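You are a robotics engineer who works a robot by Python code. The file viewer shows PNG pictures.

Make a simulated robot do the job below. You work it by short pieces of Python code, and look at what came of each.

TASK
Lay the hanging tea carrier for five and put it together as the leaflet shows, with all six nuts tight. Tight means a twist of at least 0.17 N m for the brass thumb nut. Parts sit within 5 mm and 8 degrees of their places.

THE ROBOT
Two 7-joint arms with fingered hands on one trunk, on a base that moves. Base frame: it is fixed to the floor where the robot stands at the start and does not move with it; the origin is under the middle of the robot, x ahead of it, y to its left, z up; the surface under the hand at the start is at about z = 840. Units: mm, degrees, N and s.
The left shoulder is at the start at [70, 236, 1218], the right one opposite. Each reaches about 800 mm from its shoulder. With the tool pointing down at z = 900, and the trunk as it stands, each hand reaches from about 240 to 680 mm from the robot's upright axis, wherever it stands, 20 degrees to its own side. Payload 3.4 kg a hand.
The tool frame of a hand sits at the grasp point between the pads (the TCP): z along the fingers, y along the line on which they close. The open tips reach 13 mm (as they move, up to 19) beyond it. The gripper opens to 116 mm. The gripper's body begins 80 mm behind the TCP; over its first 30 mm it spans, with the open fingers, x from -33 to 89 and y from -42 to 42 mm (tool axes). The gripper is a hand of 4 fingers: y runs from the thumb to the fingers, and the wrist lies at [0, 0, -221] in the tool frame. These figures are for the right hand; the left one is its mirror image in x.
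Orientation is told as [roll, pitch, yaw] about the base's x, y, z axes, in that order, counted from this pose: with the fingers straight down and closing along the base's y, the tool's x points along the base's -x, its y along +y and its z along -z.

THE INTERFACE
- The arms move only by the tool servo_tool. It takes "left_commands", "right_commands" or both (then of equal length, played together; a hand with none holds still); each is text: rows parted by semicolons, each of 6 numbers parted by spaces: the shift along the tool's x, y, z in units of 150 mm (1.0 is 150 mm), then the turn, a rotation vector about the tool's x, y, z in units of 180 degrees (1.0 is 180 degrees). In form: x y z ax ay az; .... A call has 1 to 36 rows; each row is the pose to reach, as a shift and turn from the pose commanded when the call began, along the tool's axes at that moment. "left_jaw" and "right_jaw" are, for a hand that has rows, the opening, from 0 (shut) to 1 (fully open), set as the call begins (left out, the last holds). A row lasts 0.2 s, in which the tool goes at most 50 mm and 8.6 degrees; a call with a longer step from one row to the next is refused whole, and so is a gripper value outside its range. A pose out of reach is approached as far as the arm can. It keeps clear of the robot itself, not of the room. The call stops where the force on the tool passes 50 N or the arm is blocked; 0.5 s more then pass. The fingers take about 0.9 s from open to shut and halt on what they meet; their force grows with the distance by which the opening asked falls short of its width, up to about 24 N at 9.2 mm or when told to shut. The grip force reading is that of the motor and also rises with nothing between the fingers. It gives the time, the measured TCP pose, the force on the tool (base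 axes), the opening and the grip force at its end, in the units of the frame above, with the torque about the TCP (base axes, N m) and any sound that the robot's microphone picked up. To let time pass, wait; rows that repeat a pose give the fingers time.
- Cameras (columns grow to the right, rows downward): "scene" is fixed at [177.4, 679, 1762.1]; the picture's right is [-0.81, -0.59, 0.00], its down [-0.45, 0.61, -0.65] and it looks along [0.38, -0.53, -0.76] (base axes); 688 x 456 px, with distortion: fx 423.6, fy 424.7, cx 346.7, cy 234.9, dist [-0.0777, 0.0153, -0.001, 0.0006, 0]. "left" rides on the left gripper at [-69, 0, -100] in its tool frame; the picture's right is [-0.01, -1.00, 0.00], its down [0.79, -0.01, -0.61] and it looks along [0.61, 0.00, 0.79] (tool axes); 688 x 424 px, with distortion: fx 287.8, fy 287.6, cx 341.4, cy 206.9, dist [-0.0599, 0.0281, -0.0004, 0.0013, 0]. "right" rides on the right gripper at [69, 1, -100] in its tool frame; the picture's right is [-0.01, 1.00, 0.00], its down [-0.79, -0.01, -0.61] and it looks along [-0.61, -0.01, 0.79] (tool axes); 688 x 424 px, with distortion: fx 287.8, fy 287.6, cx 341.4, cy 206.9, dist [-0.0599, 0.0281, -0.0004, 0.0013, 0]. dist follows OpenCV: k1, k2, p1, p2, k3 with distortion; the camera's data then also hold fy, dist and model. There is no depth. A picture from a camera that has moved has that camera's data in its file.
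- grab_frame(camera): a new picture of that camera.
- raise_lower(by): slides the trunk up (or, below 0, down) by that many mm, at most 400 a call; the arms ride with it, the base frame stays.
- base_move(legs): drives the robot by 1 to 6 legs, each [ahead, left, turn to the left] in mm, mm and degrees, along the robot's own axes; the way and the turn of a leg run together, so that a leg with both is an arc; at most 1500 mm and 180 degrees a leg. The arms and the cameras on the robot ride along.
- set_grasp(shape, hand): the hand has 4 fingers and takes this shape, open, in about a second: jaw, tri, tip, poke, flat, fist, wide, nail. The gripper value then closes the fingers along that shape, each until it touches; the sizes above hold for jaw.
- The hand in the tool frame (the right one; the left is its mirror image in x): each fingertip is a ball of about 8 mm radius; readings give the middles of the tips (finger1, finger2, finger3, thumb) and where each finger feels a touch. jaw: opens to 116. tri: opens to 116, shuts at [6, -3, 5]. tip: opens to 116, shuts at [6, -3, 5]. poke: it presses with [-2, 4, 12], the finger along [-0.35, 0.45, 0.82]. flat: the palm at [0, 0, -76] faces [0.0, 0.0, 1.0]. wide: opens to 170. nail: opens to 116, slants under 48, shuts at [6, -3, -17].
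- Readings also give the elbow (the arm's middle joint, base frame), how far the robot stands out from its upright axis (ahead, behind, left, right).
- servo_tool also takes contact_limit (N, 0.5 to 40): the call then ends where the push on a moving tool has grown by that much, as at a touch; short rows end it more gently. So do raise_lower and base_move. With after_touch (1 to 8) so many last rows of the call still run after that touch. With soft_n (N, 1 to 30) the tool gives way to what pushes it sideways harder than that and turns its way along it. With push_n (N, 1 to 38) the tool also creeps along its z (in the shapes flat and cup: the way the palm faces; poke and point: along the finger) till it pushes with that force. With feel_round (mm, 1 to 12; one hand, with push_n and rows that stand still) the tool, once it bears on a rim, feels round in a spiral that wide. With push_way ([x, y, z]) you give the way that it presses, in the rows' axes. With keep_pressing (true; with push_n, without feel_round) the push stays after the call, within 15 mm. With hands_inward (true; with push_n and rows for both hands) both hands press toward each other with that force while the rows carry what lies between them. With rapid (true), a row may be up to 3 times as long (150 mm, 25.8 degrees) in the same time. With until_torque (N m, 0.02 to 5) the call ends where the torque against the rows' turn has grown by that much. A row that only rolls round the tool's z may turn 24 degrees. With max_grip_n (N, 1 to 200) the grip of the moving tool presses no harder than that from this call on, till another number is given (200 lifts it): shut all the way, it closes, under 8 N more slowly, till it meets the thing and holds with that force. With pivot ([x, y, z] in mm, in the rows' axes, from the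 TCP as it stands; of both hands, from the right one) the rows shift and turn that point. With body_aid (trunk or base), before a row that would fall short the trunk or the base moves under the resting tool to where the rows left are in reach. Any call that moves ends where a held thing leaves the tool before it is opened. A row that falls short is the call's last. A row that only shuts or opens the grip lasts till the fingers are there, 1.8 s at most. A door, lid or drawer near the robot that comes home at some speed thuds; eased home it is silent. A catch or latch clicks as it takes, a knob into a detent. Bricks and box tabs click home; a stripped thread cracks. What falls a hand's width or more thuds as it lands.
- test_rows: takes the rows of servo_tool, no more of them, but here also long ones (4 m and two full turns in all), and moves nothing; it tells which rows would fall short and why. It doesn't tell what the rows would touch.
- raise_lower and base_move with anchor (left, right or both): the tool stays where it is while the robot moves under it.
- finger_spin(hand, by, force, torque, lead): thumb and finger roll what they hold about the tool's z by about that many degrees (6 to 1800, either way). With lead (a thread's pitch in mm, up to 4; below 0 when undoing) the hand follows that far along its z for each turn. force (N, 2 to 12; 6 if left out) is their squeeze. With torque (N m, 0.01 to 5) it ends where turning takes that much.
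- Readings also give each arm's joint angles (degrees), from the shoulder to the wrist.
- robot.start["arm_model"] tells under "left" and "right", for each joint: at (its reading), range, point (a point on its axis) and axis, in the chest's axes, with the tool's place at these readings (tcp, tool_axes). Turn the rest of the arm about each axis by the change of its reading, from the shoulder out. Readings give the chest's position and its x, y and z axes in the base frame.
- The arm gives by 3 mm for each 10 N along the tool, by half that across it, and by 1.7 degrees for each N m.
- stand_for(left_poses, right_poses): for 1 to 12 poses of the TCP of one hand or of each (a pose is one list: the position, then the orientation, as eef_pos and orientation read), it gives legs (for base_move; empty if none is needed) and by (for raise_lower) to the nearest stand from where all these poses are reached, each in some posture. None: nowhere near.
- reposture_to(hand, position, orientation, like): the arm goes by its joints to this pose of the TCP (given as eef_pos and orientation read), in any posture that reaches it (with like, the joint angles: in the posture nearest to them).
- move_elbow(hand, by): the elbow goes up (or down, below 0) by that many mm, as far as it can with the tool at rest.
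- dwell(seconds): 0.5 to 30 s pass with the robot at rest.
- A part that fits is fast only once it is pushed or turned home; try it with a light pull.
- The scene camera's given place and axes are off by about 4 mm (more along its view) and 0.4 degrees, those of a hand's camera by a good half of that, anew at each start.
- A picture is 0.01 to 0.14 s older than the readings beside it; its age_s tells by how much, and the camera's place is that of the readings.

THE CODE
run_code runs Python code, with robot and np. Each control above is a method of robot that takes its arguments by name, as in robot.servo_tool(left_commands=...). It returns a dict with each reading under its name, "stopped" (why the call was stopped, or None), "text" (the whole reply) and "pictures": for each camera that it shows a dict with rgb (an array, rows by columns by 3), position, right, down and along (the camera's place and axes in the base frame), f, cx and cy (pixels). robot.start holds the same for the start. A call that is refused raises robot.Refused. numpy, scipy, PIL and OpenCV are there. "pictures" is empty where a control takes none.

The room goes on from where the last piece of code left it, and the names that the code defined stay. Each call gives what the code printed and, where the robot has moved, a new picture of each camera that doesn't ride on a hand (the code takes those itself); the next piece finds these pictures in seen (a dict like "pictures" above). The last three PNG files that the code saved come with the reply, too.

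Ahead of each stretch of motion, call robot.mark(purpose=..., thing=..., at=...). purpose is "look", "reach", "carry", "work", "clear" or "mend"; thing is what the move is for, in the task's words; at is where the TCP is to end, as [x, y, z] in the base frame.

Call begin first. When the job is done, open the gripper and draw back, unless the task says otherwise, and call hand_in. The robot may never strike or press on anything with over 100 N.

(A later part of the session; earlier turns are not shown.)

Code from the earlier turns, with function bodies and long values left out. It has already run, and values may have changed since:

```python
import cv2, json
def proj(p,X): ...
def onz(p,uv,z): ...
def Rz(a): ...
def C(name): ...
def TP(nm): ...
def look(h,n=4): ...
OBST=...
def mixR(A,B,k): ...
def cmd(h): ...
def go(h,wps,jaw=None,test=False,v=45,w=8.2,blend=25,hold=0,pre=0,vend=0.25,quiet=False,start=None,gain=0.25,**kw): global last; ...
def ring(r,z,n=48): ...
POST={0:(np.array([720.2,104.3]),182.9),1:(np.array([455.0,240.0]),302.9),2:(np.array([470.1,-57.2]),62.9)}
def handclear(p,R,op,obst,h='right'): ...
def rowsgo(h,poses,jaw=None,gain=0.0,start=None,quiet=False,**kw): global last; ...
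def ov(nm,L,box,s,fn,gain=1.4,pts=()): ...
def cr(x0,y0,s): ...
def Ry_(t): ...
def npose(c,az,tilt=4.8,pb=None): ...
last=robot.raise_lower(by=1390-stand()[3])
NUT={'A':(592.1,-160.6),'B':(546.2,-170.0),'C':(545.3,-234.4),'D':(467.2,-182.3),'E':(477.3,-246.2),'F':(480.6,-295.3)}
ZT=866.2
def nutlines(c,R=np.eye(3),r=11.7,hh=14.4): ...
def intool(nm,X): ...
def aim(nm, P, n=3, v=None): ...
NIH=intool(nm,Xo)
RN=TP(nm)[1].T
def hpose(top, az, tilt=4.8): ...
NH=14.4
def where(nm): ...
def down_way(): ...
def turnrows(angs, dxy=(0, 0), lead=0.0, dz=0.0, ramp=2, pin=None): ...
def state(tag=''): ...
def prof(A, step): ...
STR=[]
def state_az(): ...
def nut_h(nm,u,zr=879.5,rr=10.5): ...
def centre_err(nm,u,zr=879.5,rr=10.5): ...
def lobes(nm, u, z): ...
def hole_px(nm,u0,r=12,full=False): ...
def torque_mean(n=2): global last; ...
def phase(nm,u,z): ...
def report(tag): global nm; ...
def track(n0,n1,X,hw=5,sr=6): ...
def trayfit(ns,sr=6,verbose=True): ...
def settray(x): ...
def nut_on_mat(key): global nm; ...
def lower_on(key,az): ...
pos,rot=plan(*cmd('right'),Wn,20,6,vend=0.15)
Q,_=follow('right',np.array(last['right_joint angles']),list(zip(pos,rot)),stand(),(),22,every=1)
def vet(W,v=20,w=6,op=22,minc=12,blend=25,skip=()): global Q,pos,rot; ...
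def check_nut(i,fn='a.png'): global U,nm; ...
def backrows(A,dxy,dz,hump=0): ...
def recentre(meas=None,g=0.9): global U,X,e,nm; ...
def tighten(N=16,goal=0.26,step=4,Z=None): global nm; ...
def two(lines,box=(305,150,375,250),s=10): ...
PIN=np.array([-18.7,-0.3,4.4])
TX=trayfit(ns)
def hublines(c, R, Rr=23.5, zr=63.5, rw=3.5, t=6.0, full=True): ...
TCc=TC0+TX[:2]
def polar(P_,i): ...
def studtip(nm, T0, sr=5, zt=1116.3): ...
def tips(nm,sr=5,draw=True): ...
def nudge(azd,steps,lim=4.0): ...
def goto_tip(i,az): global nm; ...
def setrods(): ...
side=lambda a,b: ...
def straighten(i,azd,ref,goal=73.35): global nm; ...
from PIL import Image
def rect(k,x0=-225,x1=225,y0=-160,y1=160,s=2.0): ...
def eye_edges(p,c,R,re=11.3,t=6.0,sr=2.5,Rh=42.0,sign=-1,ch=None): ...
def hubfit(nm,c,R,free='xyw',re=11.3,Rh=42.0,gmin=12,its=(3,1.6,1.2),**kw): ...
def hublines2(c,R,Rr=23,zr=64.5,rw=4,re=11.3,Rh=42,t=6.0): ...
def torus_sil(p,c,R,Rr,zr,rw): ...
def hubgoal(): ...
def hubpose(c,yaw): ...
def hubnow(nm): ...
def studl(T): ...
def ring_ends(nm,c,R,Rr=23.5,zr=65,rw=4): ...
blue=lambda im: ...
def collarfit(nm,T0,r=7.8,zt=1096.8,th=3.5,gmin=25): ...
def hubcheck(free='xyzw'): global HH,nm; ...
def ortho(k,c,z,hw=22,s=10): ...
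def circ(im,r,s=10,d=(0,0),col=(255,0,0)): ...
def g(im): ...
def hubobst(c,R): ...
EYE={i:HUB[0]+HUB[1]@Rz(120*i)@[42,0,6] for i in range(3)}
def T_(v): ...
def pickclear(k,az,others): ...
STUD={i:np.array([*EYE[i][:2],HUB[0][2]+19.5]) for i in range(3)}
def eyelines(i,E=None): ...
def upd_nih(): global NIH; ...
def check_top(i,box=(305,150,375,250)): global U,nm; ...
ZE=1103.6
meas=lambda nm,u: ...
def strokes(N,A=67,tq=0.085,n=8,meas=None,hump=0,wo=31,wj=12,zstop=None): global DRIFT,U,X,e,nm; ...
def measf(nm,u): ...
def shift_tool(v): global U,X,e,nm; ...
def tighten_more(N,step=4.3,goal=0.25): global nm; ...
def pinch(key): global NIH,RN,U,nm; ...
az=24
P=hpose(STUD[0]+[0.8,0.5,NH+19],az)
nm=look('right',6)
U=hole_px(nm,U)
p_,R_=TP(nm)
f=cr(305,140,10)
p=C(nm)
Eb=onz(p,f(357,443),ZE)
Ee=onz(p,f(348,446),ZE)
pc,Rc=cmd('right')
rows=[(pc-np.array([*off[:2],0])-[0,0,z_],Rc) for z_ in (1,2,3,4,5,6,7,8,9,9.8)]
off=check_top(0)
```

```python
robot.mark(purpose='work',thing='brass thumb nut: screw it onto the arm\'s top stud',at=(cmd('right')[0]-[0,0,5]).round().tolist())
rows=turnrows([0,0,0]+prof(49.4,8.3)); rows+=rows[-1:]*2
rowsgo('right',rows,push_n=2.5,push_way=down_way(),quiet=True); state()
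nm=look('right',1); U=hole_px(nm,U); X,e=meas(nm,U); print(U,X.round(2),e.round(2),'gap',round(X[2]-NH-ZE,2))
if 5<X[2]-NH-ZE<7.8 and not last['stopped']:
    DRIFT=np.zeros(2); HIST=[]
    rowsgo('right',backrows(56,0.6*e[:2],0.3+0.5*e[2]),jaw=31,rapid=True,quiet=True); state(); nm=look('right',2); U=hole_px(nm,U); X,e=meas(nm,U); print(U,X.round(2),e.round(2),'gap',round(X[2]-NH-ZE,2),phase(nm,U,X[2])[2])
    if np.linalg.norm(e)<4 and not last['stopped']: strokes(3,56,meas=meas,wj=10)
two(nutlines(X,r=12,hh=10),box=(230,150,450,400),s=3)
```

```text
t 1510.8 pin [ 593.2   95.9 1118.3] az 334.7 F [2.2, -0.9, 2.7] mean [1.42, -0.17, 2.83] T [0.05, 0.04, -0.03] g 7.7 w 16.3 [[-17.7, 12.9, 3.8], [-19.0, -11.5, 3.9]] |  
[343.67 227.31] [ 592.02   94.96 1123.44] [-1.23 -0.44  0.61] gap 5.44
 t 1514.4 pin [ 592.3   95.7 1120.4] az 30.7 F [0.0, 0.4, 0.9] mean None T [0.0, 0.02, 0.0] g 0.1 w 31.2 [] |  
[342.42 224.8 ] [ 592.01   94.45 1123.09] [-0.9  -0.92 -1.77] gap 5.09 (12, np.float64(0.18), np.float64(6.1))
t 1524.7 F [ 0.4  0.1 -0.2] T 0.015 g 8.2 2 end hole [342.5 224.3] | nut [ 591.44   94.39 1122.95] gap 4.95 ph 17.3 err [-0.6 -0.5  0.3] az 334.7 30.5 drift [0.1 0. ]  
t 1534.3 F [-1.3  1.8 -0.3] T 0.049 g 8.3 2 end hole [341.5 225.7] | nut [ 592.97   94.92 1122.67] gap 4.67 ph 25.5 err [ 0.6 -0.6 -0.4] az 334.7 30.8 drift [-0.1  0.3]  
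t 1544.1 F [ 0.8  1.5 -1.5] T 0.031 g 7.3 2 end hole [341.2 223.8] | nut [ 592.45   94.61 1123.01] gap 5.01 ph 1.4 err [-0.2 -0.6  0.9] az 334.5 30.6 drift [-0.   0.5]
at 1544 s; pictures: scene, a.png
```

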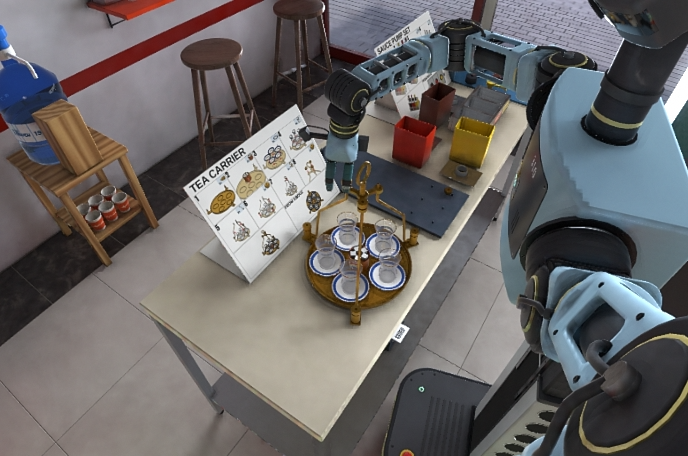

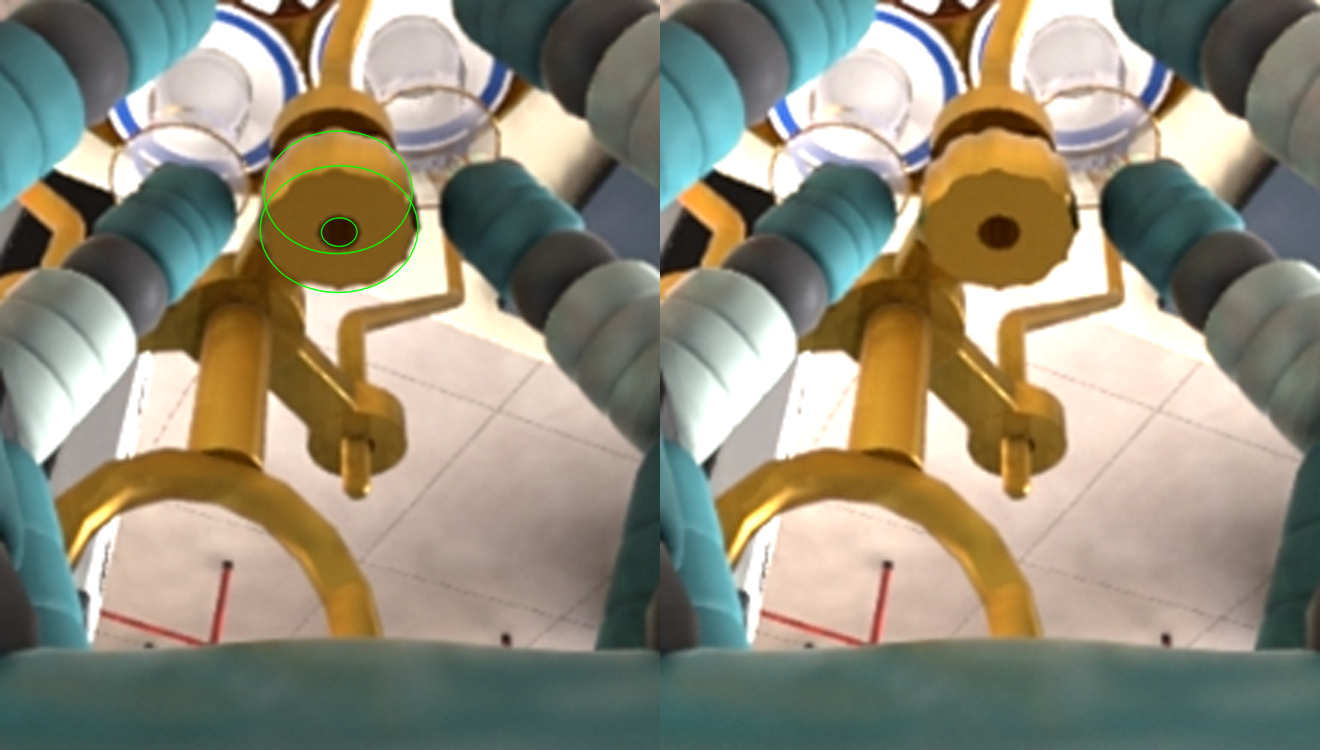

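```python
strokes(15,56,meas=meas,wj=10,zstop=1.6)
two(nutlines(X,r=12,hh=10),box=(290,150,390,290),s=5)
```

```text
t 1555.4 F [ 1.5 -0.4 -1.2] T 0.006 g 7.4 2 end hole [341.6 226.4] | nut [ 591.88   94.23 1122.8 ] gap 4.8 ph 6.8 err [-0.2  1.  -0.5] az 334.7 30.4 drift [0.2 0.5]  
t 1565.2 F [-1.1  0.7  0.6] T -0.008 g 8.4 2 end hole [340.1 224.7] | nut [ 591.91   93.79 1122.64] gap 4.64 ph 12.8 err [-0.8  0.  -1.3] az 334.5 30.5 drift [0.1 0.6]  
t 1575.0 F [ 1.8 -1.1  1.4] T 0.027 g 8.5 2 end hole [342.2 225.8] | nut [ 592.77   96.29 1121.96] gap 3.96 ph 19.5 err [-0.3  0.2  1.1] az 334.7 30.6 drift [0.3 0.4]  
   torques [0.08 0.03 0.03]
t 1585.9 F [ 0.9  0.2 -0.6] T 0.046 g 8.7 2 end hole [342.2 226.6] | nut [ 591.8    94.93 1122.33] gap 4.33 ph 1.5 err [ 0.8 -0.1 -0.6] az 334.8 30.5 drift [0.5 0.4]  
t 1591.8 F [-2.3  0.9  0.6] T 0.027 g 7.6 2 end hole [341.6 222.8] | nut [ 592.28   95.08 1122.1 ] gap 4.1 ph 7.6 err [-0.7 -1.2 -0.1] az 334.6 30.6 drift [0.1 0.6]  
t 1597.9 F [ 1.7 -0.   2.9] T 0.013 g 0.1 2 end hole [341.8 225.3] | nut [ 592.87   95.08 1122.02] gap 4.02 ph 9.3 err [0.4 0.7 0.8] az 334.5 30.5 drift [0.4 0.6]  
t 1608.7 F [-0.8  1.6 -1.2] T 0.02 g 7.8 2 end hole [339.8 225.5] | nut [ 592.82   94.27 1121.77] gap 3.77 ph 15.5 err [1.3 1.  0.6] az 334.8 30.6 drift [0.2 0.8]  
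t 1614.8 F [-3.4  0.9 -1.9] T 0.017 g 8.1 2 end hole [341.3 223.7] | nut [ 592.54   94.43 1121.6 ] gap 3.6 ph 24.2 err [0.3 0.7 0.9] az 334.6 30.7 drift [-0.3  0.9]  
t 1625.9 F [-1.6 -0.2 -1.1] T 0.044 g 7.6 2 end hole [340.8 226.3] | nut [ 592.79   95.44 1121.65] gap 3.65 ph 5.0 err [-0.5  0.  -0.4] az 334.5 30.5 drift [-0.5  0.9]  
t 1636.8 F [ 0.7  0.6 -1.4] T -0.004 g 7.8 2 end hole [342.5 224.6] | nut [ 593.3    94.92 1121.84] gap 3.84 ph 15.4 err [ 0.7 -0.8  0.8] az 334.6 30.5 drift [-0.4  1. ]  
t 1647.8 F [ 1.5 -0.1 -0.9] T 0.01 g 8.2 2 end hole [343.3 225.2] | nut [ 592.31   94.36 1122.  ] gap 4.0 ph 0.4 err [-1.1  0.3  0.1] az 334.5 30.4 drift [-0.2  1. ]  
t 1653.9 F [ 0.  -0.3  0.7] T -0.005 g 8.0 2 end hole [341.7 226.1] | nut [ 592.63   94.9  1121.51] gap 3.51 ph 9.9 err [0.4 0.7 0.1] az 334.6 30.7 drift [-0.2  0.9]  
t 1663.7 F [ 0.1  0.1 -0.7] T 0.043 g 8.4 2 end hole [341.6 224.6] | nut [ 592.98   95.25 1121.46] gap 3.46 ph 11.6 err [-0.1 -0.4 -0.6] az 334.7 30.7 drift [-0.2  0.9]  
t 1673.5 F [ 2.   0.5 -1. ] T 0.044 g 7.7 2 end hole [342.6 223.7] | nut [ 592.32   95.42 1121.65] gap 3.65 ph 17.3 err [ 0.3 -0.7  1.1] az 334.5 30.5 drift [0.1 1. ]  
t 1683.4 F [ 1.   0.6 -1.2] T 0.038 g 7.8 2 end hole [342.6 226.3] | nut [ 592.39   94.38 1121.33] gap 3.33 ph 24.0 err [ 0.4 -0.3 -0.2] az 334.6 30.9 drift [0.3 1.1]
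at 1683 s; pictures: scene, a.png
```

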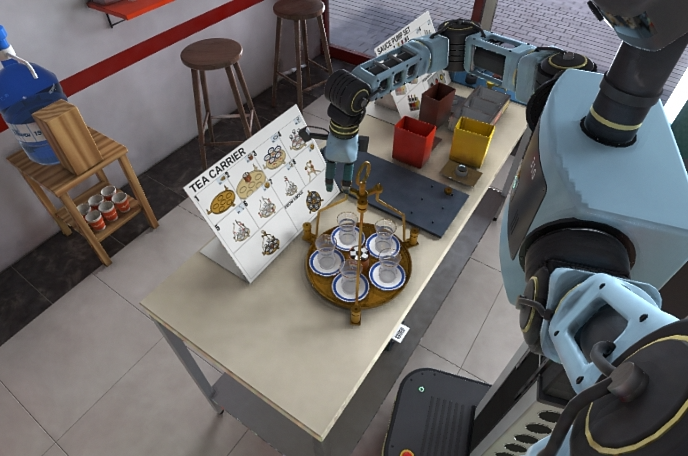

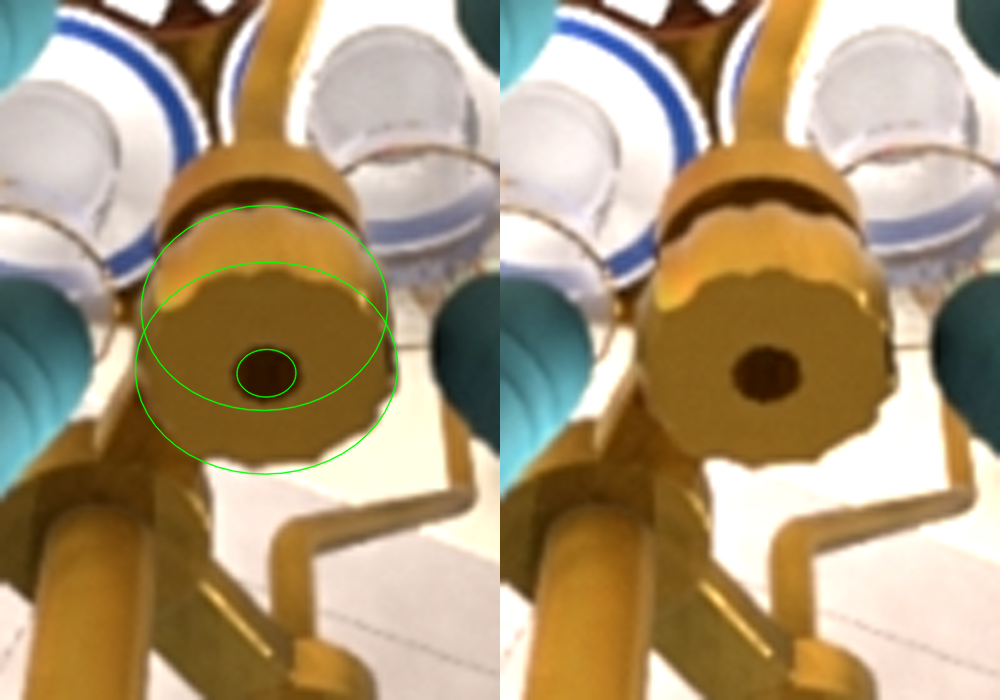

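```python
ZF={'z':ZE+NH+3.35,'n':len(HIST),'A':53,'s':len(STR)}
def measb(nm,u):
    X,e=measf(nm,u); R=TP(nm)[1]; return X,e+R@[0.5,0,0]
strokes(4,56,meas=measb,n=8,wj=10,tq=0.075)
if HIST[-1][1]<0.075 and not last['stopped'] and np.linalg.norm(e)<4.5: strokes(9,56,meas=measb,n=13,wj=8,tq=0.075)
two(nutlines(X,r=12,hh=10),box=(290,150,390,290),s=5)
```

```text
raw gap 3.42 t 1694.7 F [ 0.4  1.  -0.8] T -0.011 g 7.9 2 end hole [342.1 224.1] | nut [ 592.56   94.97 1121.26] gap 3.26 ph 3.8 err [ 0.2  0.1 -1.4] az 334.7 30.5 drift [0.3 1.3]  
    raw gap 3.86 t 1700.7 F [-0.7  0.3  2.7] T 0.029 g 8.6 2 end hole [342.  224.4] | nut [ 592.3   95.  1121.3] gap 3.3 ph 13.6 err [0.4 0.7 1.3] az 334.5 30.6 drift [0.2 1.3]  
    raw gap 3.53 t 1710.5 F [ 0.1 -0.3  0.2] T -0.004 g 8.3 2 end hole [341.8 225.7] | nut [ 592.72   94.52 1121.24] gap 3.24 ph 20.8 err [0.8 0.5 1.2] az 334.5 30.4 drift [0.3 1.3]  
    raw gap 3.3 t 1720.3 F [-0.1 -0.1  0.2] T 0.028 g 8.1 2 end hole [341.8 226.3] | nut [ 593.27   95.93 1121.15] gap 3.15 ph 22.5 err [ 0.7 -0.9  1.1] az 334.5 30.5 drift [0.2 1.2]  
    raw gap 3.02 t 1730.2 F [ 0.8 -0.8  0.9] T 0.013 g 13.4 2 end hole [343.3 225.8] | nut [ 593.09   95.99 1121.01] gap 3.01 ph 28.5 err [-0.5  2.   1.2] az 334.5 30.6 drift [0.4 1.1]  
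    raw gap 2.96   recentred [341.22 224.77] [ 592.97   95.45 1120.99] [0.4 0.5 0. ]
    raw gap 2.24 t 1741.8 F [-2.2 -1.5 -1.6] T 0.018 g 13.0 2 end hole [342.  224.6] | nut [ 592.88   96.93 1120.81] gap 2.81 ph 5.9 err [ 0.2  0.6 -3. ] az 334.8 30.6 drift [0.  0.9]  
    raw gap 2.28   recentred [341.85 224.44] [ 593.01   96.96 1120.67] [ 0.3  0.1 -0.6]
   torques [ 0.07 -0.01  0.02]
    raw gap 2.3 t 1754.9 F [-0.6 -1.   0.9] T 0.027 g 12.8 2 end hole [342.1 226.6] | nut [ 593.64   98.5  1120.58] gap 2.58 ph 16.9 err [-1.2 -0.2  0.6] az 334.9 30.4 drift [-0.1  0.7]  
    raw gap 2.2 t 1766.3 F [ 4.2 -2.7 -1.3] T 0.03 g 12.8 2 end hole [341.7 230.3] | nut [ 593.11   97.24 1120.37] gap 2.37 ph 24.6 err [-0.1 -1.   0.5] az 334.6 30.7 drift [0.6 0.3]  
   torques [0.07 0.06 0.04]
    raw gap 1.28 t 1778.5 F [ 1.   0.2 -0.8] T 0.055 g 13.0 2 end hole [342.4 227.7] | nut [ 592.24   96.81 1120.03] gap 2.03 ph 24.9 err [-0.5 -0.9  0.3] az 334.7 30.5 drift [0.7 0.4]  
   torques [0.21 0.23 0.16]
    raw gap 1.33 t 1789.3 F [-1.3 -1.7 -0.7] T 0.2 g 12.8 2 end hole [342.7 227.6] | nut [ 592.26   97.59 1119.74] gap 1.74 ph 7.0 err [-0.3 -0.2  0.1] az 334.9 30.5 drift [0.5 0.1]  
halt
at 1789 s; pictures: scene, a.png
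```

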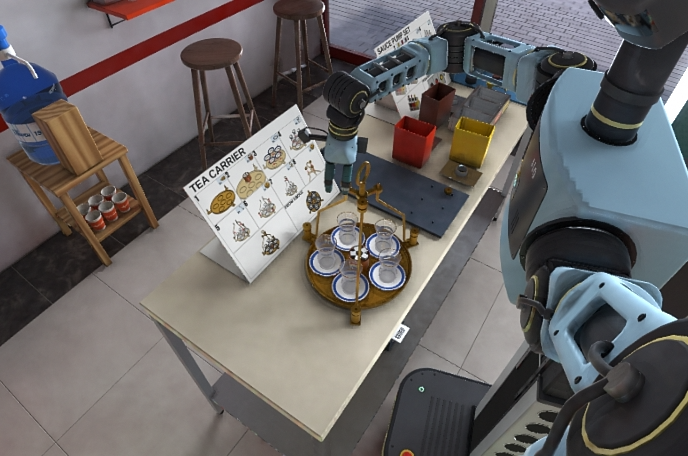

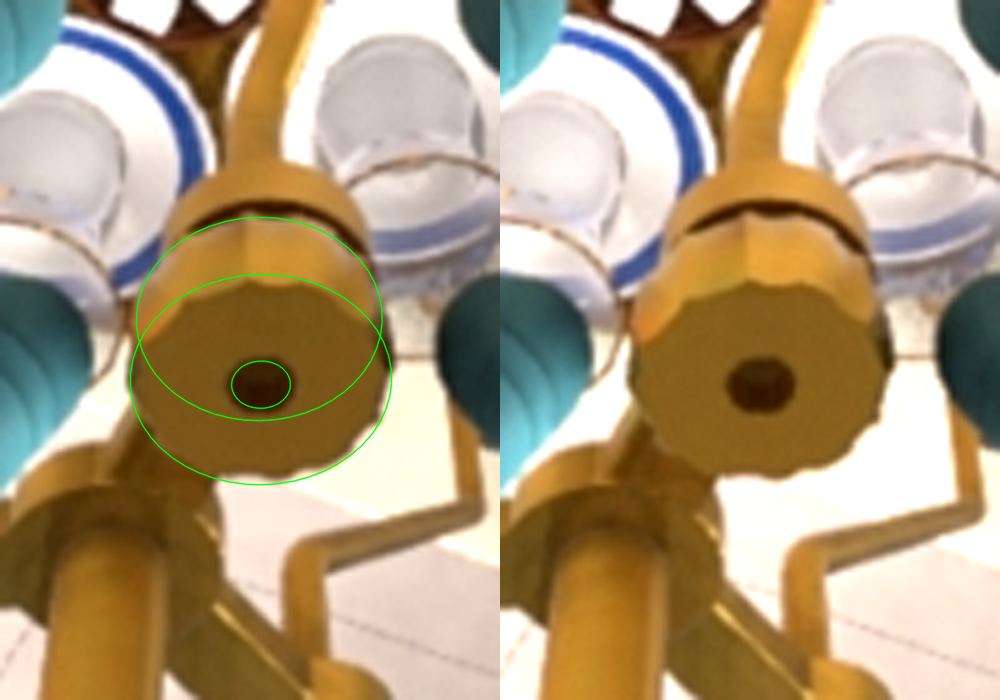

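```python
print(TX,TCc,POST)
nm=look('right',6); early=STR[-2*22+1]; print(early,nm,TP(early)[0].round(1),TP(nm)[0].round(1))
def orth(k,c,z,hw,s):
    p=C(k); X_,Y_=np.meshgrid(np.arange(-hw,hw,1/s),np.arange(hw,-hw,-1/s)); P_=np.stack([c[0]+X_,c[1]+Y_,0*X_+z],-1); u=proj(p,P_.reshape(-1,3)).reshape(*X_.shape,2).astype(np.float32)
    return np.clip(cv2.remap(np.clip(p.get('flt',p['rgb'])*1.5,0,255).astype(np.float32),u[...,0],u[...,1],cv2.INTER_CUBIC),0,255).astype(np.uint8)
def ana(a,b): ga,gb=a.mean(2),b.mean(2); return np.stack([ga,gb,gb],-1).astype(np.uint8)
Image.fromarray(np.hstack([ana(*[orth(k,(552,93),1103.6,70,6) for k in (early,nm)]),ana(*[orth(k,(560,93),858,210,2) for k in (early,nm)])])).save('a.png')
```

```text
[ 3.03 -2.32 -0.44] [551.33  93.58] {0: (array([723.29, 100.66]), np.float64(182.45909558518164)), 1: (array([459.14, 238.4 ]), np.float64(302.4590955851816)), 2: (array([471.96, -58.91]), np.float64(62.45909558518165))}
R412 R457 [ 606.9  104.1 1123.8] [ 608.9  107.1 1120.5]
at 1789 s; pictures: a.png
```

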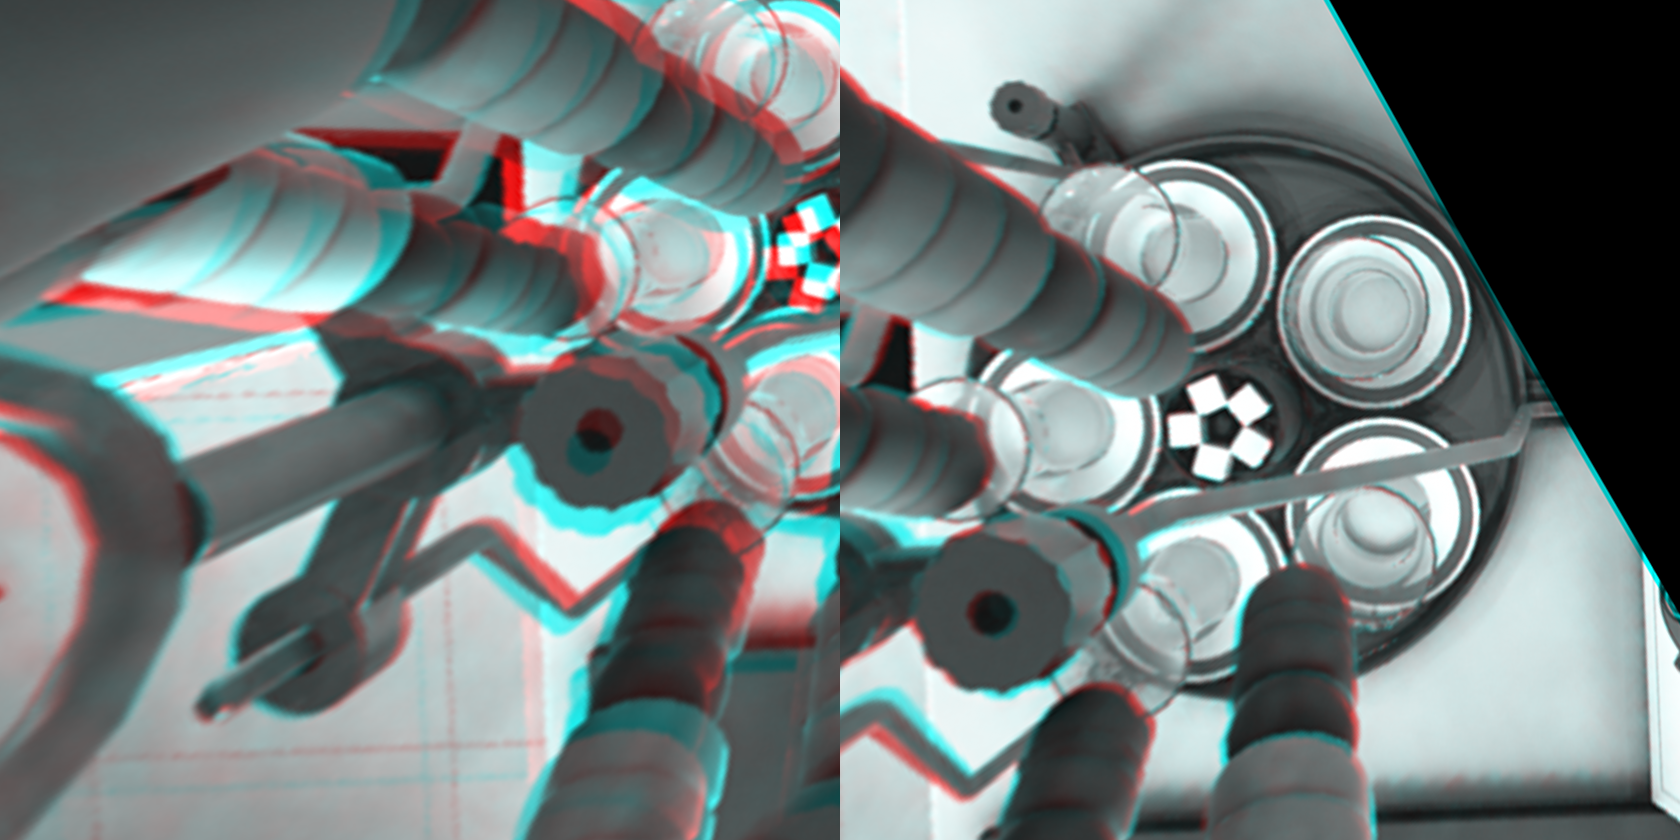

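```python
ZF['step']=False
rowsgo('right',turnrows([4,8,8],dxy=e[:2]*0.8),quiet=True); nm=look('right',2); U=hole_px(nm,(342,226)); X,e=measf(nm,U); et=TP(nm)[1].T@e; print(U,et.round(2),round(state_az(),1))
if not (-1.6<et[0]<-0.2 and abs(et[1])<1.5 and abs(et[2])<1.8): shift_tool(et+[0.8,0,0])
ok=tighten(10,goal=0.25,step=4.5); print(ok); two([],box=(290,150,390,290),s=5)
```

```text
raw gap 1.41 [339.7  223.66] [ 0.37 -0.9   0.47] 22.6
    raw gap 1.25 [343.55 227.49] [ 592.04   97.58 1119.56] e tool [-1.45  0.83 -0.14] az 22.6
t 1793.0 stopped None base [116.2, 116.5, 18.6] chest z 1391.8
right [609.2, 106.4, 1119.7] [0.3, 4.5, -157.3] F [-0.2, 1.2, -1.6] T [0.03, -0.04, 0.05] w 6.2 g 24.0 q [76.9, 47.3, -83.6, 108.1, -103.5, 87.3, -33.7]
  >> stops so far: 1
  tips [[18.4, 5.7, 3.4], [-18.7, 17.0, 4.4], [-18.8, -14.7, 3.5], [18.9, -4.0, 2.5]] {'right_touch': [None, [-19.0, 13.0, 3.7], [-18.1, -11.3, 3.4], None]}
gripped [344.35 228.13] 0.051
0 az 18.3 T 0.19 F tool [-0.6 -1.1  2.2] hole [344.34 227.98] [[-18.8, 13.1, 4.3], [-18.2, -11.1, 3.3]]  
1 az 13.9 T 0.221 F tool [-0.2 -1.9  1.2] hole [344.34 227.93] [[-19.1, 12.5, 4.2], [-17.8, -10.9, 4.5]]  
2 az 9.5 T 0.199 F tool [ 0.9 -0.3 -0.7] hole [344.45 228.19] [[-19.3, 12.2, 4.3], [-17.3, -11.1, 4.1]]  
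3 az 4.9 T 0.256 F tool [ 1.2 -1.3 -1.3] hole [344.31 228.22] [[-18.4, 12.5, 3.7], [-18.1, -11.1, 3.6]]  
confirm [0.25 0.21]
True
at 1805 s; pictures: scene, a.png
```

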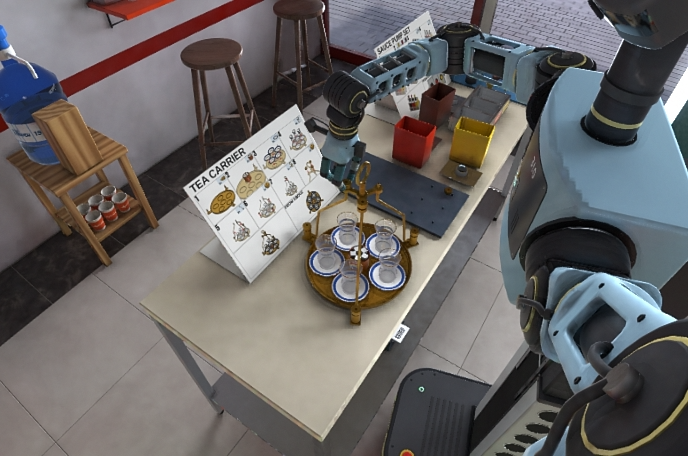

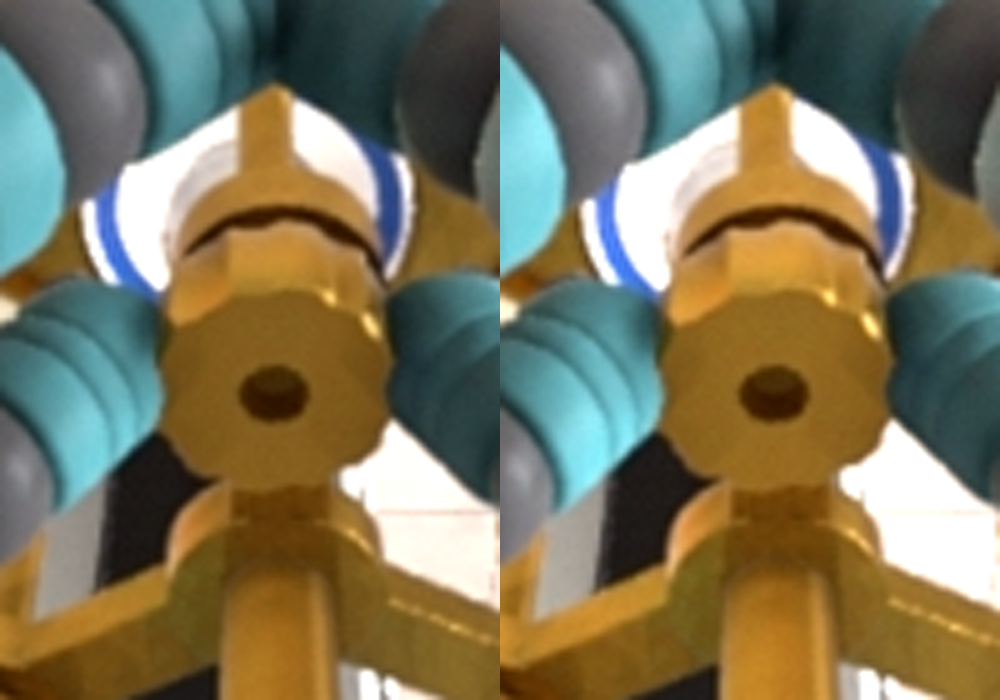

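```python
tighten_more(2,goal=0.25)
az=0; OBST['n0']=np.vstack([np.array([592.2,97.5,ZE+z_])+ring(12,0)[::3] for z_ in (6,11,16)])
HUB=(np.array([551.0,94.2,1097.6]),Rz(4.5)); OBST['hub'],OBST['plate']=hubobst(*HUB)
print([(a_,pickclear('F',a_,'')) for a_ in range(-70,31,10)])
```

```text
0 az 0.6 T [0.25 0.25] F tool [ 2.4  0.8 -1.8] hole [344.58 228.09] [[-19.1, 13.0, 4.2], [-18.0, -10.5, 4.1]]  
1 az 356.3 T [0.3  0.23 0.25] F tool [4.2 0.2 0.6] hole [344.36 227.42] [[-20.2, 12.9, 4.2], [-17.7, -10.1, 4.7]]  
[(-70, (-1, 99)), (-60, (2, 99)), (-50, (5, 99)), (-40, (3, 99)), (-30, (-1, 99)), (-20, (2, 99)), (-10, (5, 99)), (0, (7, 99)), (10, (6, 99)), (20, (5, 99)), (30, (1, 99))]
at 1812 s; pictures: scene
```

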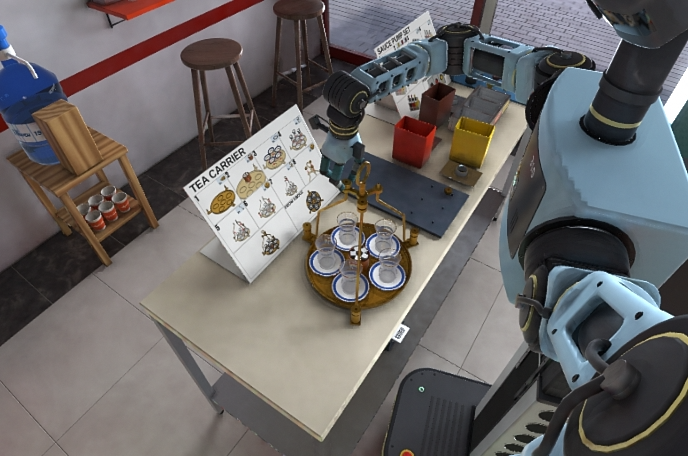

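```python
az=-4; P=npose((*NUT['F'],ZT+14),az); p0,R0=cmd('right')
Wn=[(p0+[4,0,32],R0),(p0+[22,-70,45],R0),(np.array([590,-170,1090.]),P[1]),(P[0]+[10,14,115],P[1]),(P[0]+[0,0,45],P[1]),P]
ok=vet(Wn,v=38,w=8,op=33,minc=9,blend=22,skip=('n0','plate','P0')); print(Q[::3].round()); print([handclear(p_,R_,33,{k:OBST[k] for k in ('hub','n0','P0','P2')})[0] for p_,R_ in zip(pos,rot)][:8])
if ok:
    robot.mark(purpose='reach',thing='brass thumb nut',at=(P[0]-[0,0,19]).round().tolist())
    rowsgo('right',[(p0,R0)]*2+list(zip(pos,rot))+[(pos[-1],rot[-1])],jaw=33)
    Xo,u=nut_on_mat('F'); ov(nm,nutlines(Xo,r=12,hh=10),(240,100,450,280),4,'a.png',1.6)
```

```text
19 rows; nearest [((22, 'hub', 'prox'), 0), ((32, 'hub', 'dist'), 1), ((41, 'hub', 'prox'), 2)] q end [  53.   93. -115.   99. -110.   25.  -48.] margin 22.0 every row is in reach
[[  76.   47.  -82.  109. -105.   90.   -7.]
 [  79.   55.  -79.  110. -100.   93.  -14.]
 [  74.   76.  -79.  119. -100.   86.  -24.]
 [  69.   94.  -83.  122. -100.   74.  -38.]
 [  62.  107.  -92.  122. -103.   58.  -49.]
 [  57.  109. -105.  114. -105.   40.  -55.]
 [  54.   94. -115.  100. -109.   26.  -49.]]
[(4, 'n0', 'dist'), (18, 'n0', 'dist'), (28, 'n0', 'dist'), (46, 'hub', 'prox'), (49, 'hub', 'prox'), (66, 'hub', 'prox'), (91, 'hub', 'prox'), (121, 'P2', 'prox')]
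t 1820.4 stopped None base [116.2, 116.5, 18.6] chest z 1391.3
right [497.5, -297.9, 886.8] [0.2, 5.2, 176.0] F [0.9, -0.8, -0.9] T [0.01, 0.01, 0.0] w 33.4 g 0.0 q [50.0, 93.4, -112.1, 99.5, -110.6, 24.8, -47.4]
  >> stops so far: 1
  err [-1.6  -1.31  0.43]
R467 [340.3  203.64] [ 479.51 -296.68  866.2 ] pinch in tool [-20.48  -0.92  23.08]
at 1820 s; pictures: scene, a.png
```

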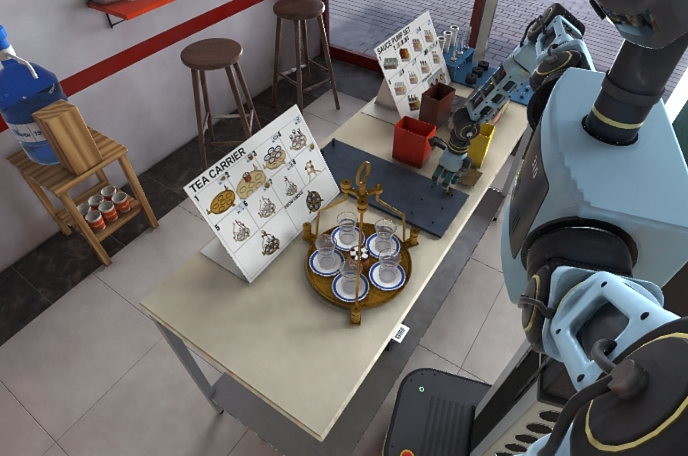

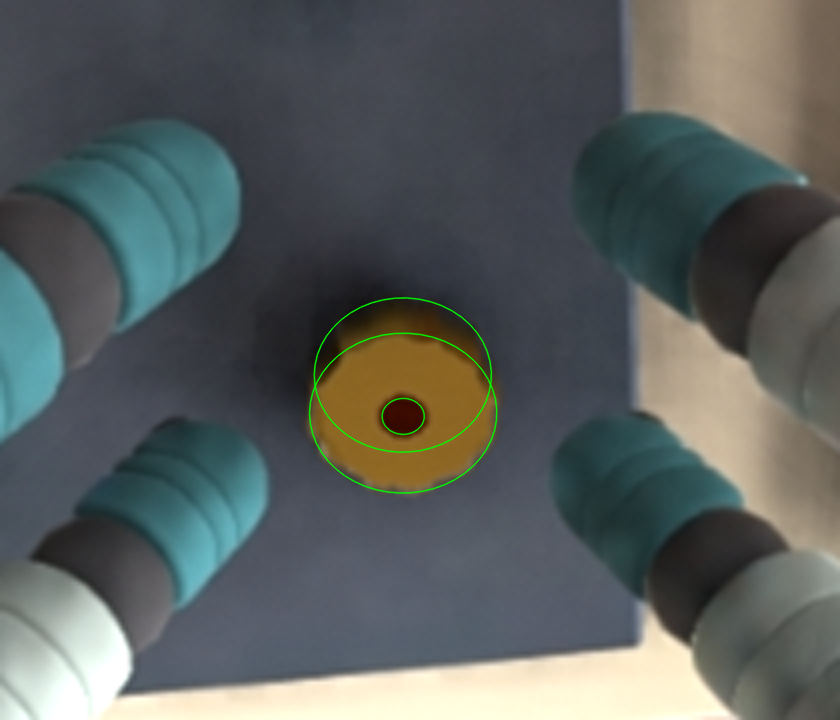

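```python
go('right',[aim(nm,npose((*NUT['F'],ZT-5.3),az,pb=np.array([-19.4,-0.3,4.6])))],v=8,gain=0,contact_limit=4,quiet=True); print(last['stopped'])
Xo,u=nut_on_mat('F'); t_=intool(nm,Xo-[0,0,5])-[-19.4,-0.3,4.4]; print(t_.round(2),last['right_ft_force'],last.get('right_touch'))
if abs(t_[0])<1.2 and abs(t_[1])<2.5 and abs(t_[2])<2.0 and not last['stopped']: pinch('F')
ov(nm,nutlines(onz(C(nm),hole_px(nm,(341,224)),ZT),r=12,hh=10),(240,100,450,280),4,'a.png',1.6)
```

```text
None
R468 [343.03 224.03] [ 479.19 -295.7   866.2 ] pinch in tool [-20.33   0.37   6.89]
[-0.93  0.67  2.49] [-0.5, 0.1, 0.1] None
at 1822 s; pictures: scene, a.png
```

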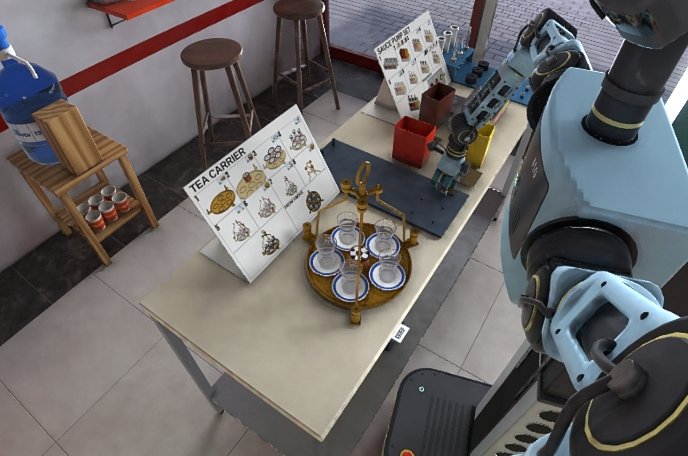

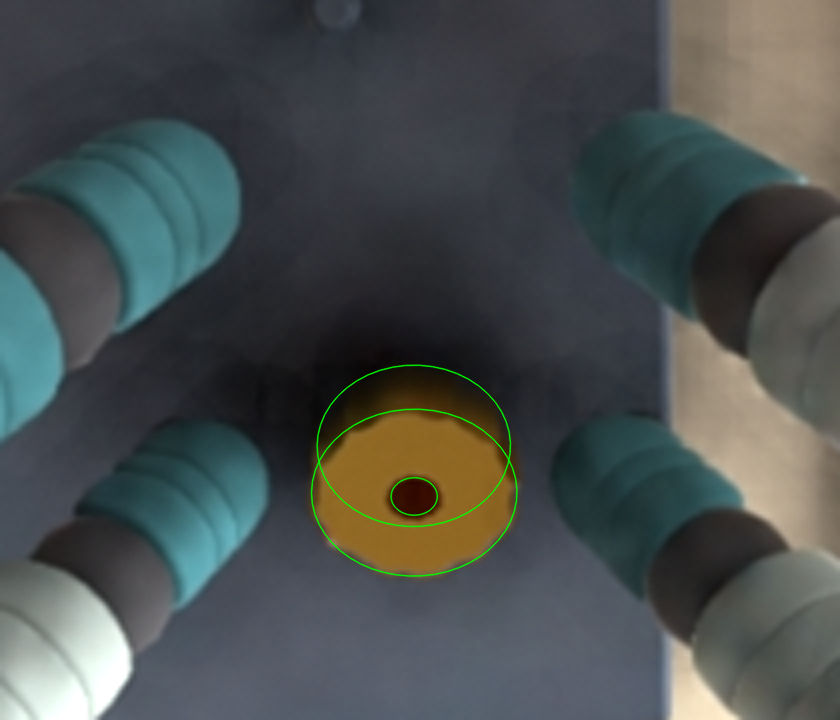

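```python
pc,Rc=cmd('right'); rowsgo('right',[(pc+Rc@[-0.4,0.4,1.5],Rc)]*2,jaw=27,contact_limit=4,quiet=True)
Xo,u=nut_on_mat('F'); t_=intool(nm,Xo-[0,0,5])-[-19.4,-0.3,4.4]; print(t_.round(2),last['right_ft_force'],last.get('right_touch'))
if abs(t_[0])<1.5 and abs(t_[1])<2.5 and abs(t_[2])<2.0 and not last['stopped']: pinch('F')
ov(nm,nutlines(onz(C(nm),hole_px(nm,(341,224)),ZT),r=12,hh=10),(240,100,450,280),4,'a.png',1.6)
STUD[2]=np.array([531.6,55.4,ZE+13.5]); EYE[2]=STUD[2]-[0,0,13.5]
for a_ in (-88,-92,-96,-100,-160,-164,-168):
    p_,R_=npose([*EYE[2][:2],1114.7],a_,pb=PIN); print(a_,handclear(p_,R_,31,{k:OBST[k] for k in ('hub','n0','n1')})[0])
```

```text
R469 [341.46 225.88] [ 480.34 -296.01  866.2 ] pinch in tool [-19.57  -0.37   4.72]
[-0.17 -0.07  0.32] [-0.6, 1.0, 0.4] None
t 1828.4 stopped None base [116.2, 116.5, 18.6] chest z 1391.3
right [499.3, -297.5, 867.3] [-0.2, 4.8, 176.0] F [0.6, 0.3, -1.1] T [0.0, -0.02, 0.02] w 16.1 g 8.0 q [48.5, 89.4, -113.0, 95.2, -108.7, 22.2, -47.9]
  >> stops so far: 1
  tips [[19.8, 6.4, 1.3], [-19.2, 17.8, 5.1], [-18.5, -16.6, 4.7], [19.6, -8.4, 1.1]] {'right_touch': [None, [-18.1, 13.3, 5.6], [-19.6, -10.9, 4.0], None]}
[344.09 226.43] top in tool [-19.35   0.83  -0.46]
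-88 (2, 'hub', 'prox')
-92 (4, 'hub', 'prox')
-96 (6, 'hub', 'prox')
-100 (8, 'hub', 'prox')
-160 (7, 'hub', 'prox')
-164 (5, 'hub', 'prox')
-168 (3, 'hub', 'prox')
at 1830 s; pictures: scene, a.png
```

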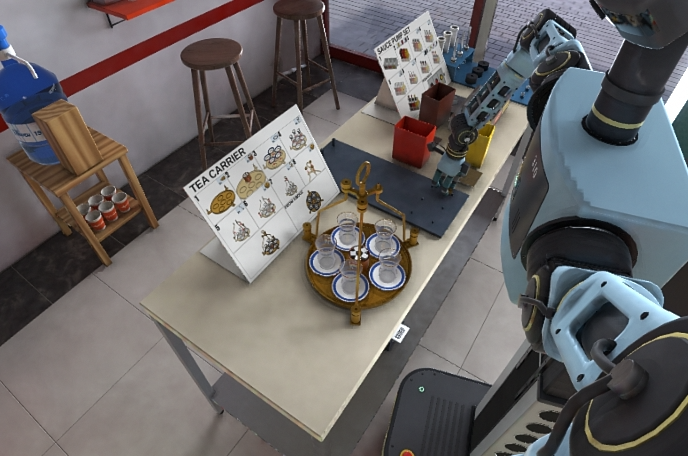

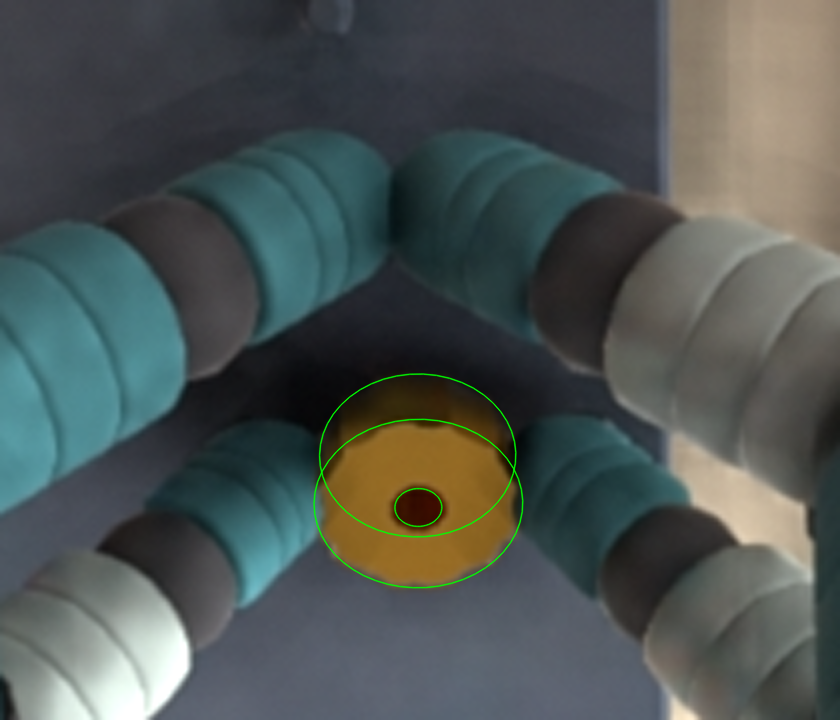

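```python
az=-112; P=hpose(STUD[2]+[0,0,NH+19],az); p0,R0=cmd('right')
Wn=[(p0+[0,0,45],R0),(np.array([520,-270,1000.]),mixR(R0,P[1],0.12)),(np.array([548,-150,1135.]),mixR(R0,P[1],0.55)),(P[0]+[8,-55,16],mixR(R0,P[1],0.93)),(P[0]+[0,-8,12],P[1]),P]
ok=vet(Wn,v=34,w=7.5,op=22,minc=8,blend=30); print(Q[::3].round()); print([handclear(p_,R_,22,{k:OBST[k] for k in ('hub','P2','n0')})[0] for p_,R_ in zip(pos,rot)][-9:])
if ok:
    robot.mark(purpose='carry',thing='brass thumb nut',at=(P[0]-[0,0,26]).round().tolist())
    rowsgo('right',list(zip(pos,rot))+[(pos[-1],rot[-1])]); print(last.get('right_touch'))
    nm=look('right',6); U=hole_px(nm,U); upd_nih(); print(U,NIH,(where(nm)[0]-STUD[2]).round(1))
    p_,R_=TP(nm); two(nutlines(p_+R_@NIH,R_@RN,r=12,hh=10)+eyelines(2),box=(305,140,375,250))
```

```text
20 rows; nearest [((12, 'hub', 'dist'), 19), ((15, 'hub', 'dist'), 18), ((28, 'hub', 'dist'), 17)] q end [ 74.  60. -77. 127. -95.  99. 107.] margin 11.0 every row is in reach
[[  48.   89. -113.   95. -109.   22.  -48.]
 [  53.  101. -107.  108. -107.   33.  -49.]
 [  59.  110.  -96.  122. -106.   52.  -29.]
 [  65.  107.  -87.  130. -103.   70.    2.]
 [  71.   97.  -79.  133.  -97.   86.   34.]
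 [  73.   82.  -76.  133.  -95.   94.   70.]
 [  75.   64.  -76.  129.  -94.   99.  103.]]
[(151, 'hub', 'prox'), (134, 'hub', 'prox'), (117, 'P2', 'dist'), (96, 'P2', 'dist'), (74, 'P2', 'dist'), (53, 'P2', 'dist'), (28, 'hub', 'dist'), (15, 'hub', 'dist'), (12, 'hub', 'dist')]
t 1837.2 stopped None base [116.2, 116.5, 18.6] chest z 1394.9
right [524.1, 38.5, 1153.2] [-0.2, 4.7, 67.7] F [-0.1, 0.4, 0.3] T [0.0, 0.04, -0.01] w 16.1 g 8.1 q [76.9, 59.9, -80.4, 127.5, -95.0, 97.1, 107.7]
  >> stops so far: 1
  err [-1.03  1.32  1.54]
[None, [-17.9, 12.4, 4.1], [-19.6, -11.0, 4.0], None]
[343.49 226.52] [-19.4    0.55  -0.46] [-1.5  0.8 19.9]
at 1839 s; pictures: scene, a.png
```

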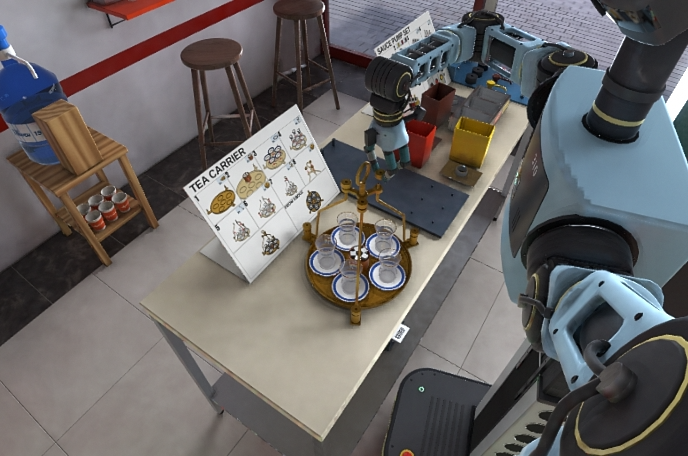

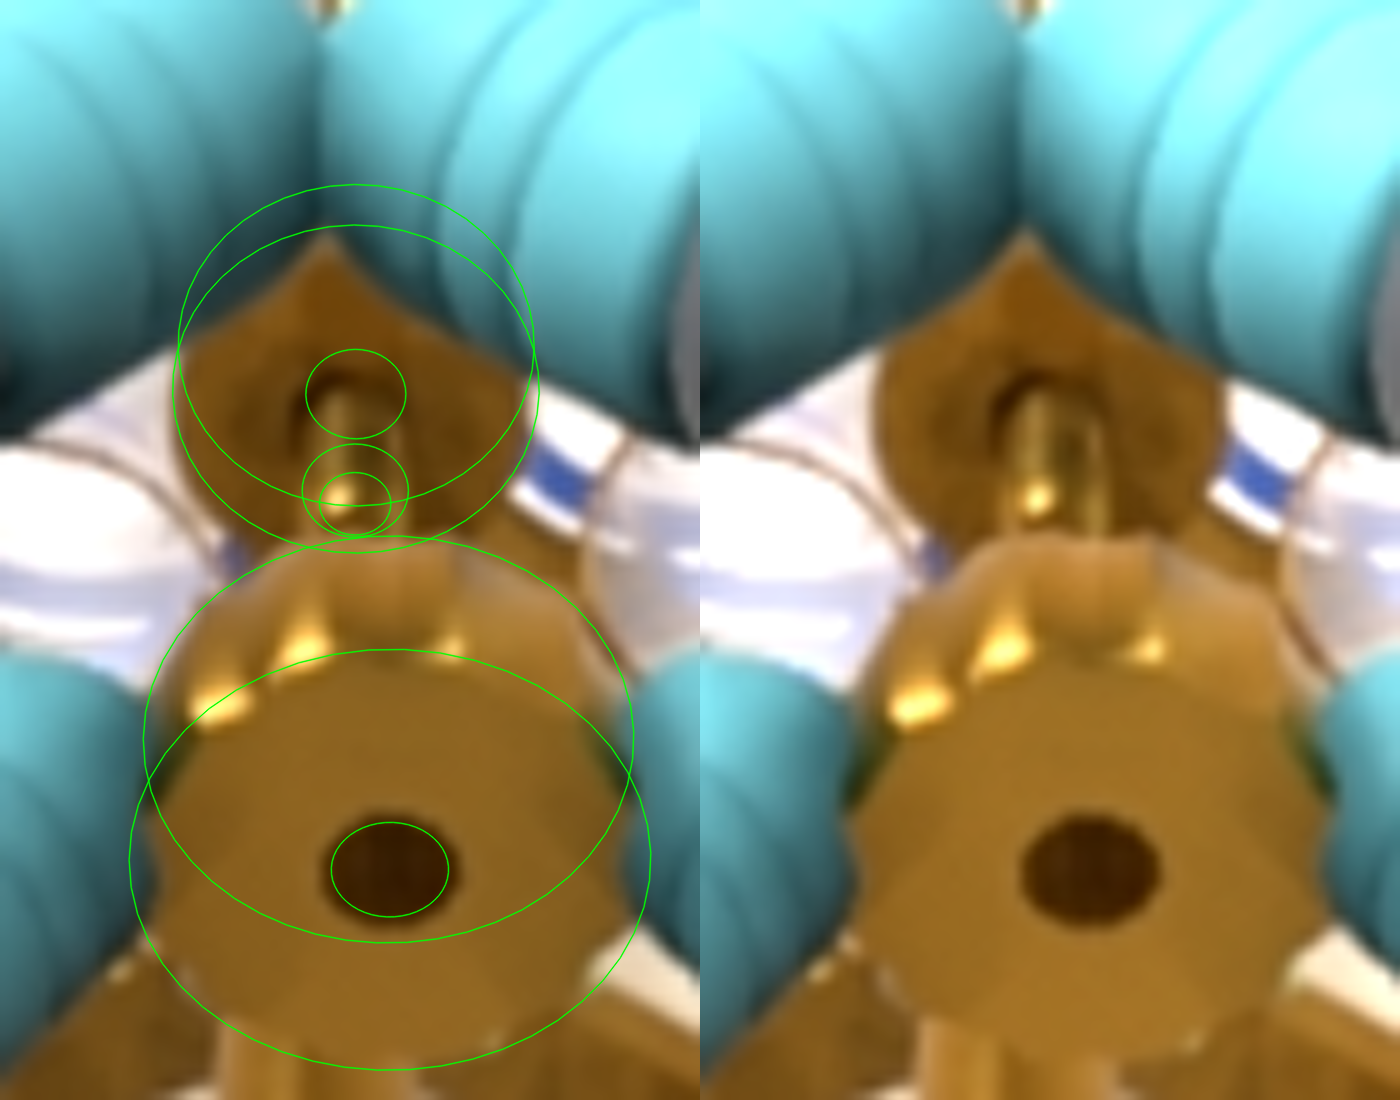

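```python
f=cr(305,140,10); p=C(nm); Eb=onz(p,f(357,430),ZE); Ee=onz(p,f(350,419),ZE); print(Eb,Ee,EYE[2])
STUD[2]=Eb+[0,0,13.5]; EYE[2]=Ee
go('right',[aim(nm,hpose(STUD[2]+[0,0,NH+4],az))],v=5,gain=0,contact_limit=2.5); print(last.get('right_touch'))
off=check_top(2)
```

```text
[ 532.46   57.68 1103.6 ] [ 532.56   56.82 1103.6 ] [ 531.6   55.4 1103.6]
t 1842.7 stopped None base [116.2, 116.5, 18.6] chest z 1394.9
right [526.4, 40.3, 1134.0] [-0.1, 5.0, 68.2] F [0.3, -0.2, 0.0] T [-0.01, 0.01, -0.02] w 16.1 g 7.9 q [75.0, 59.1, -81.8, 126.5, -97.7, 95.4, 107.1]
  >> stops so far: 1
  err [-1.17  1.69 -1.77]
[None, [-17.8, 12.2, 3.9], [-18.9, -10.8, 4.3], None]
R472 [343.5  226.52] offset [0.02 0.43 1.41] F [0.3, -0.2, 0.0] None None
at 1844 s; pictures: scene, a.png
```

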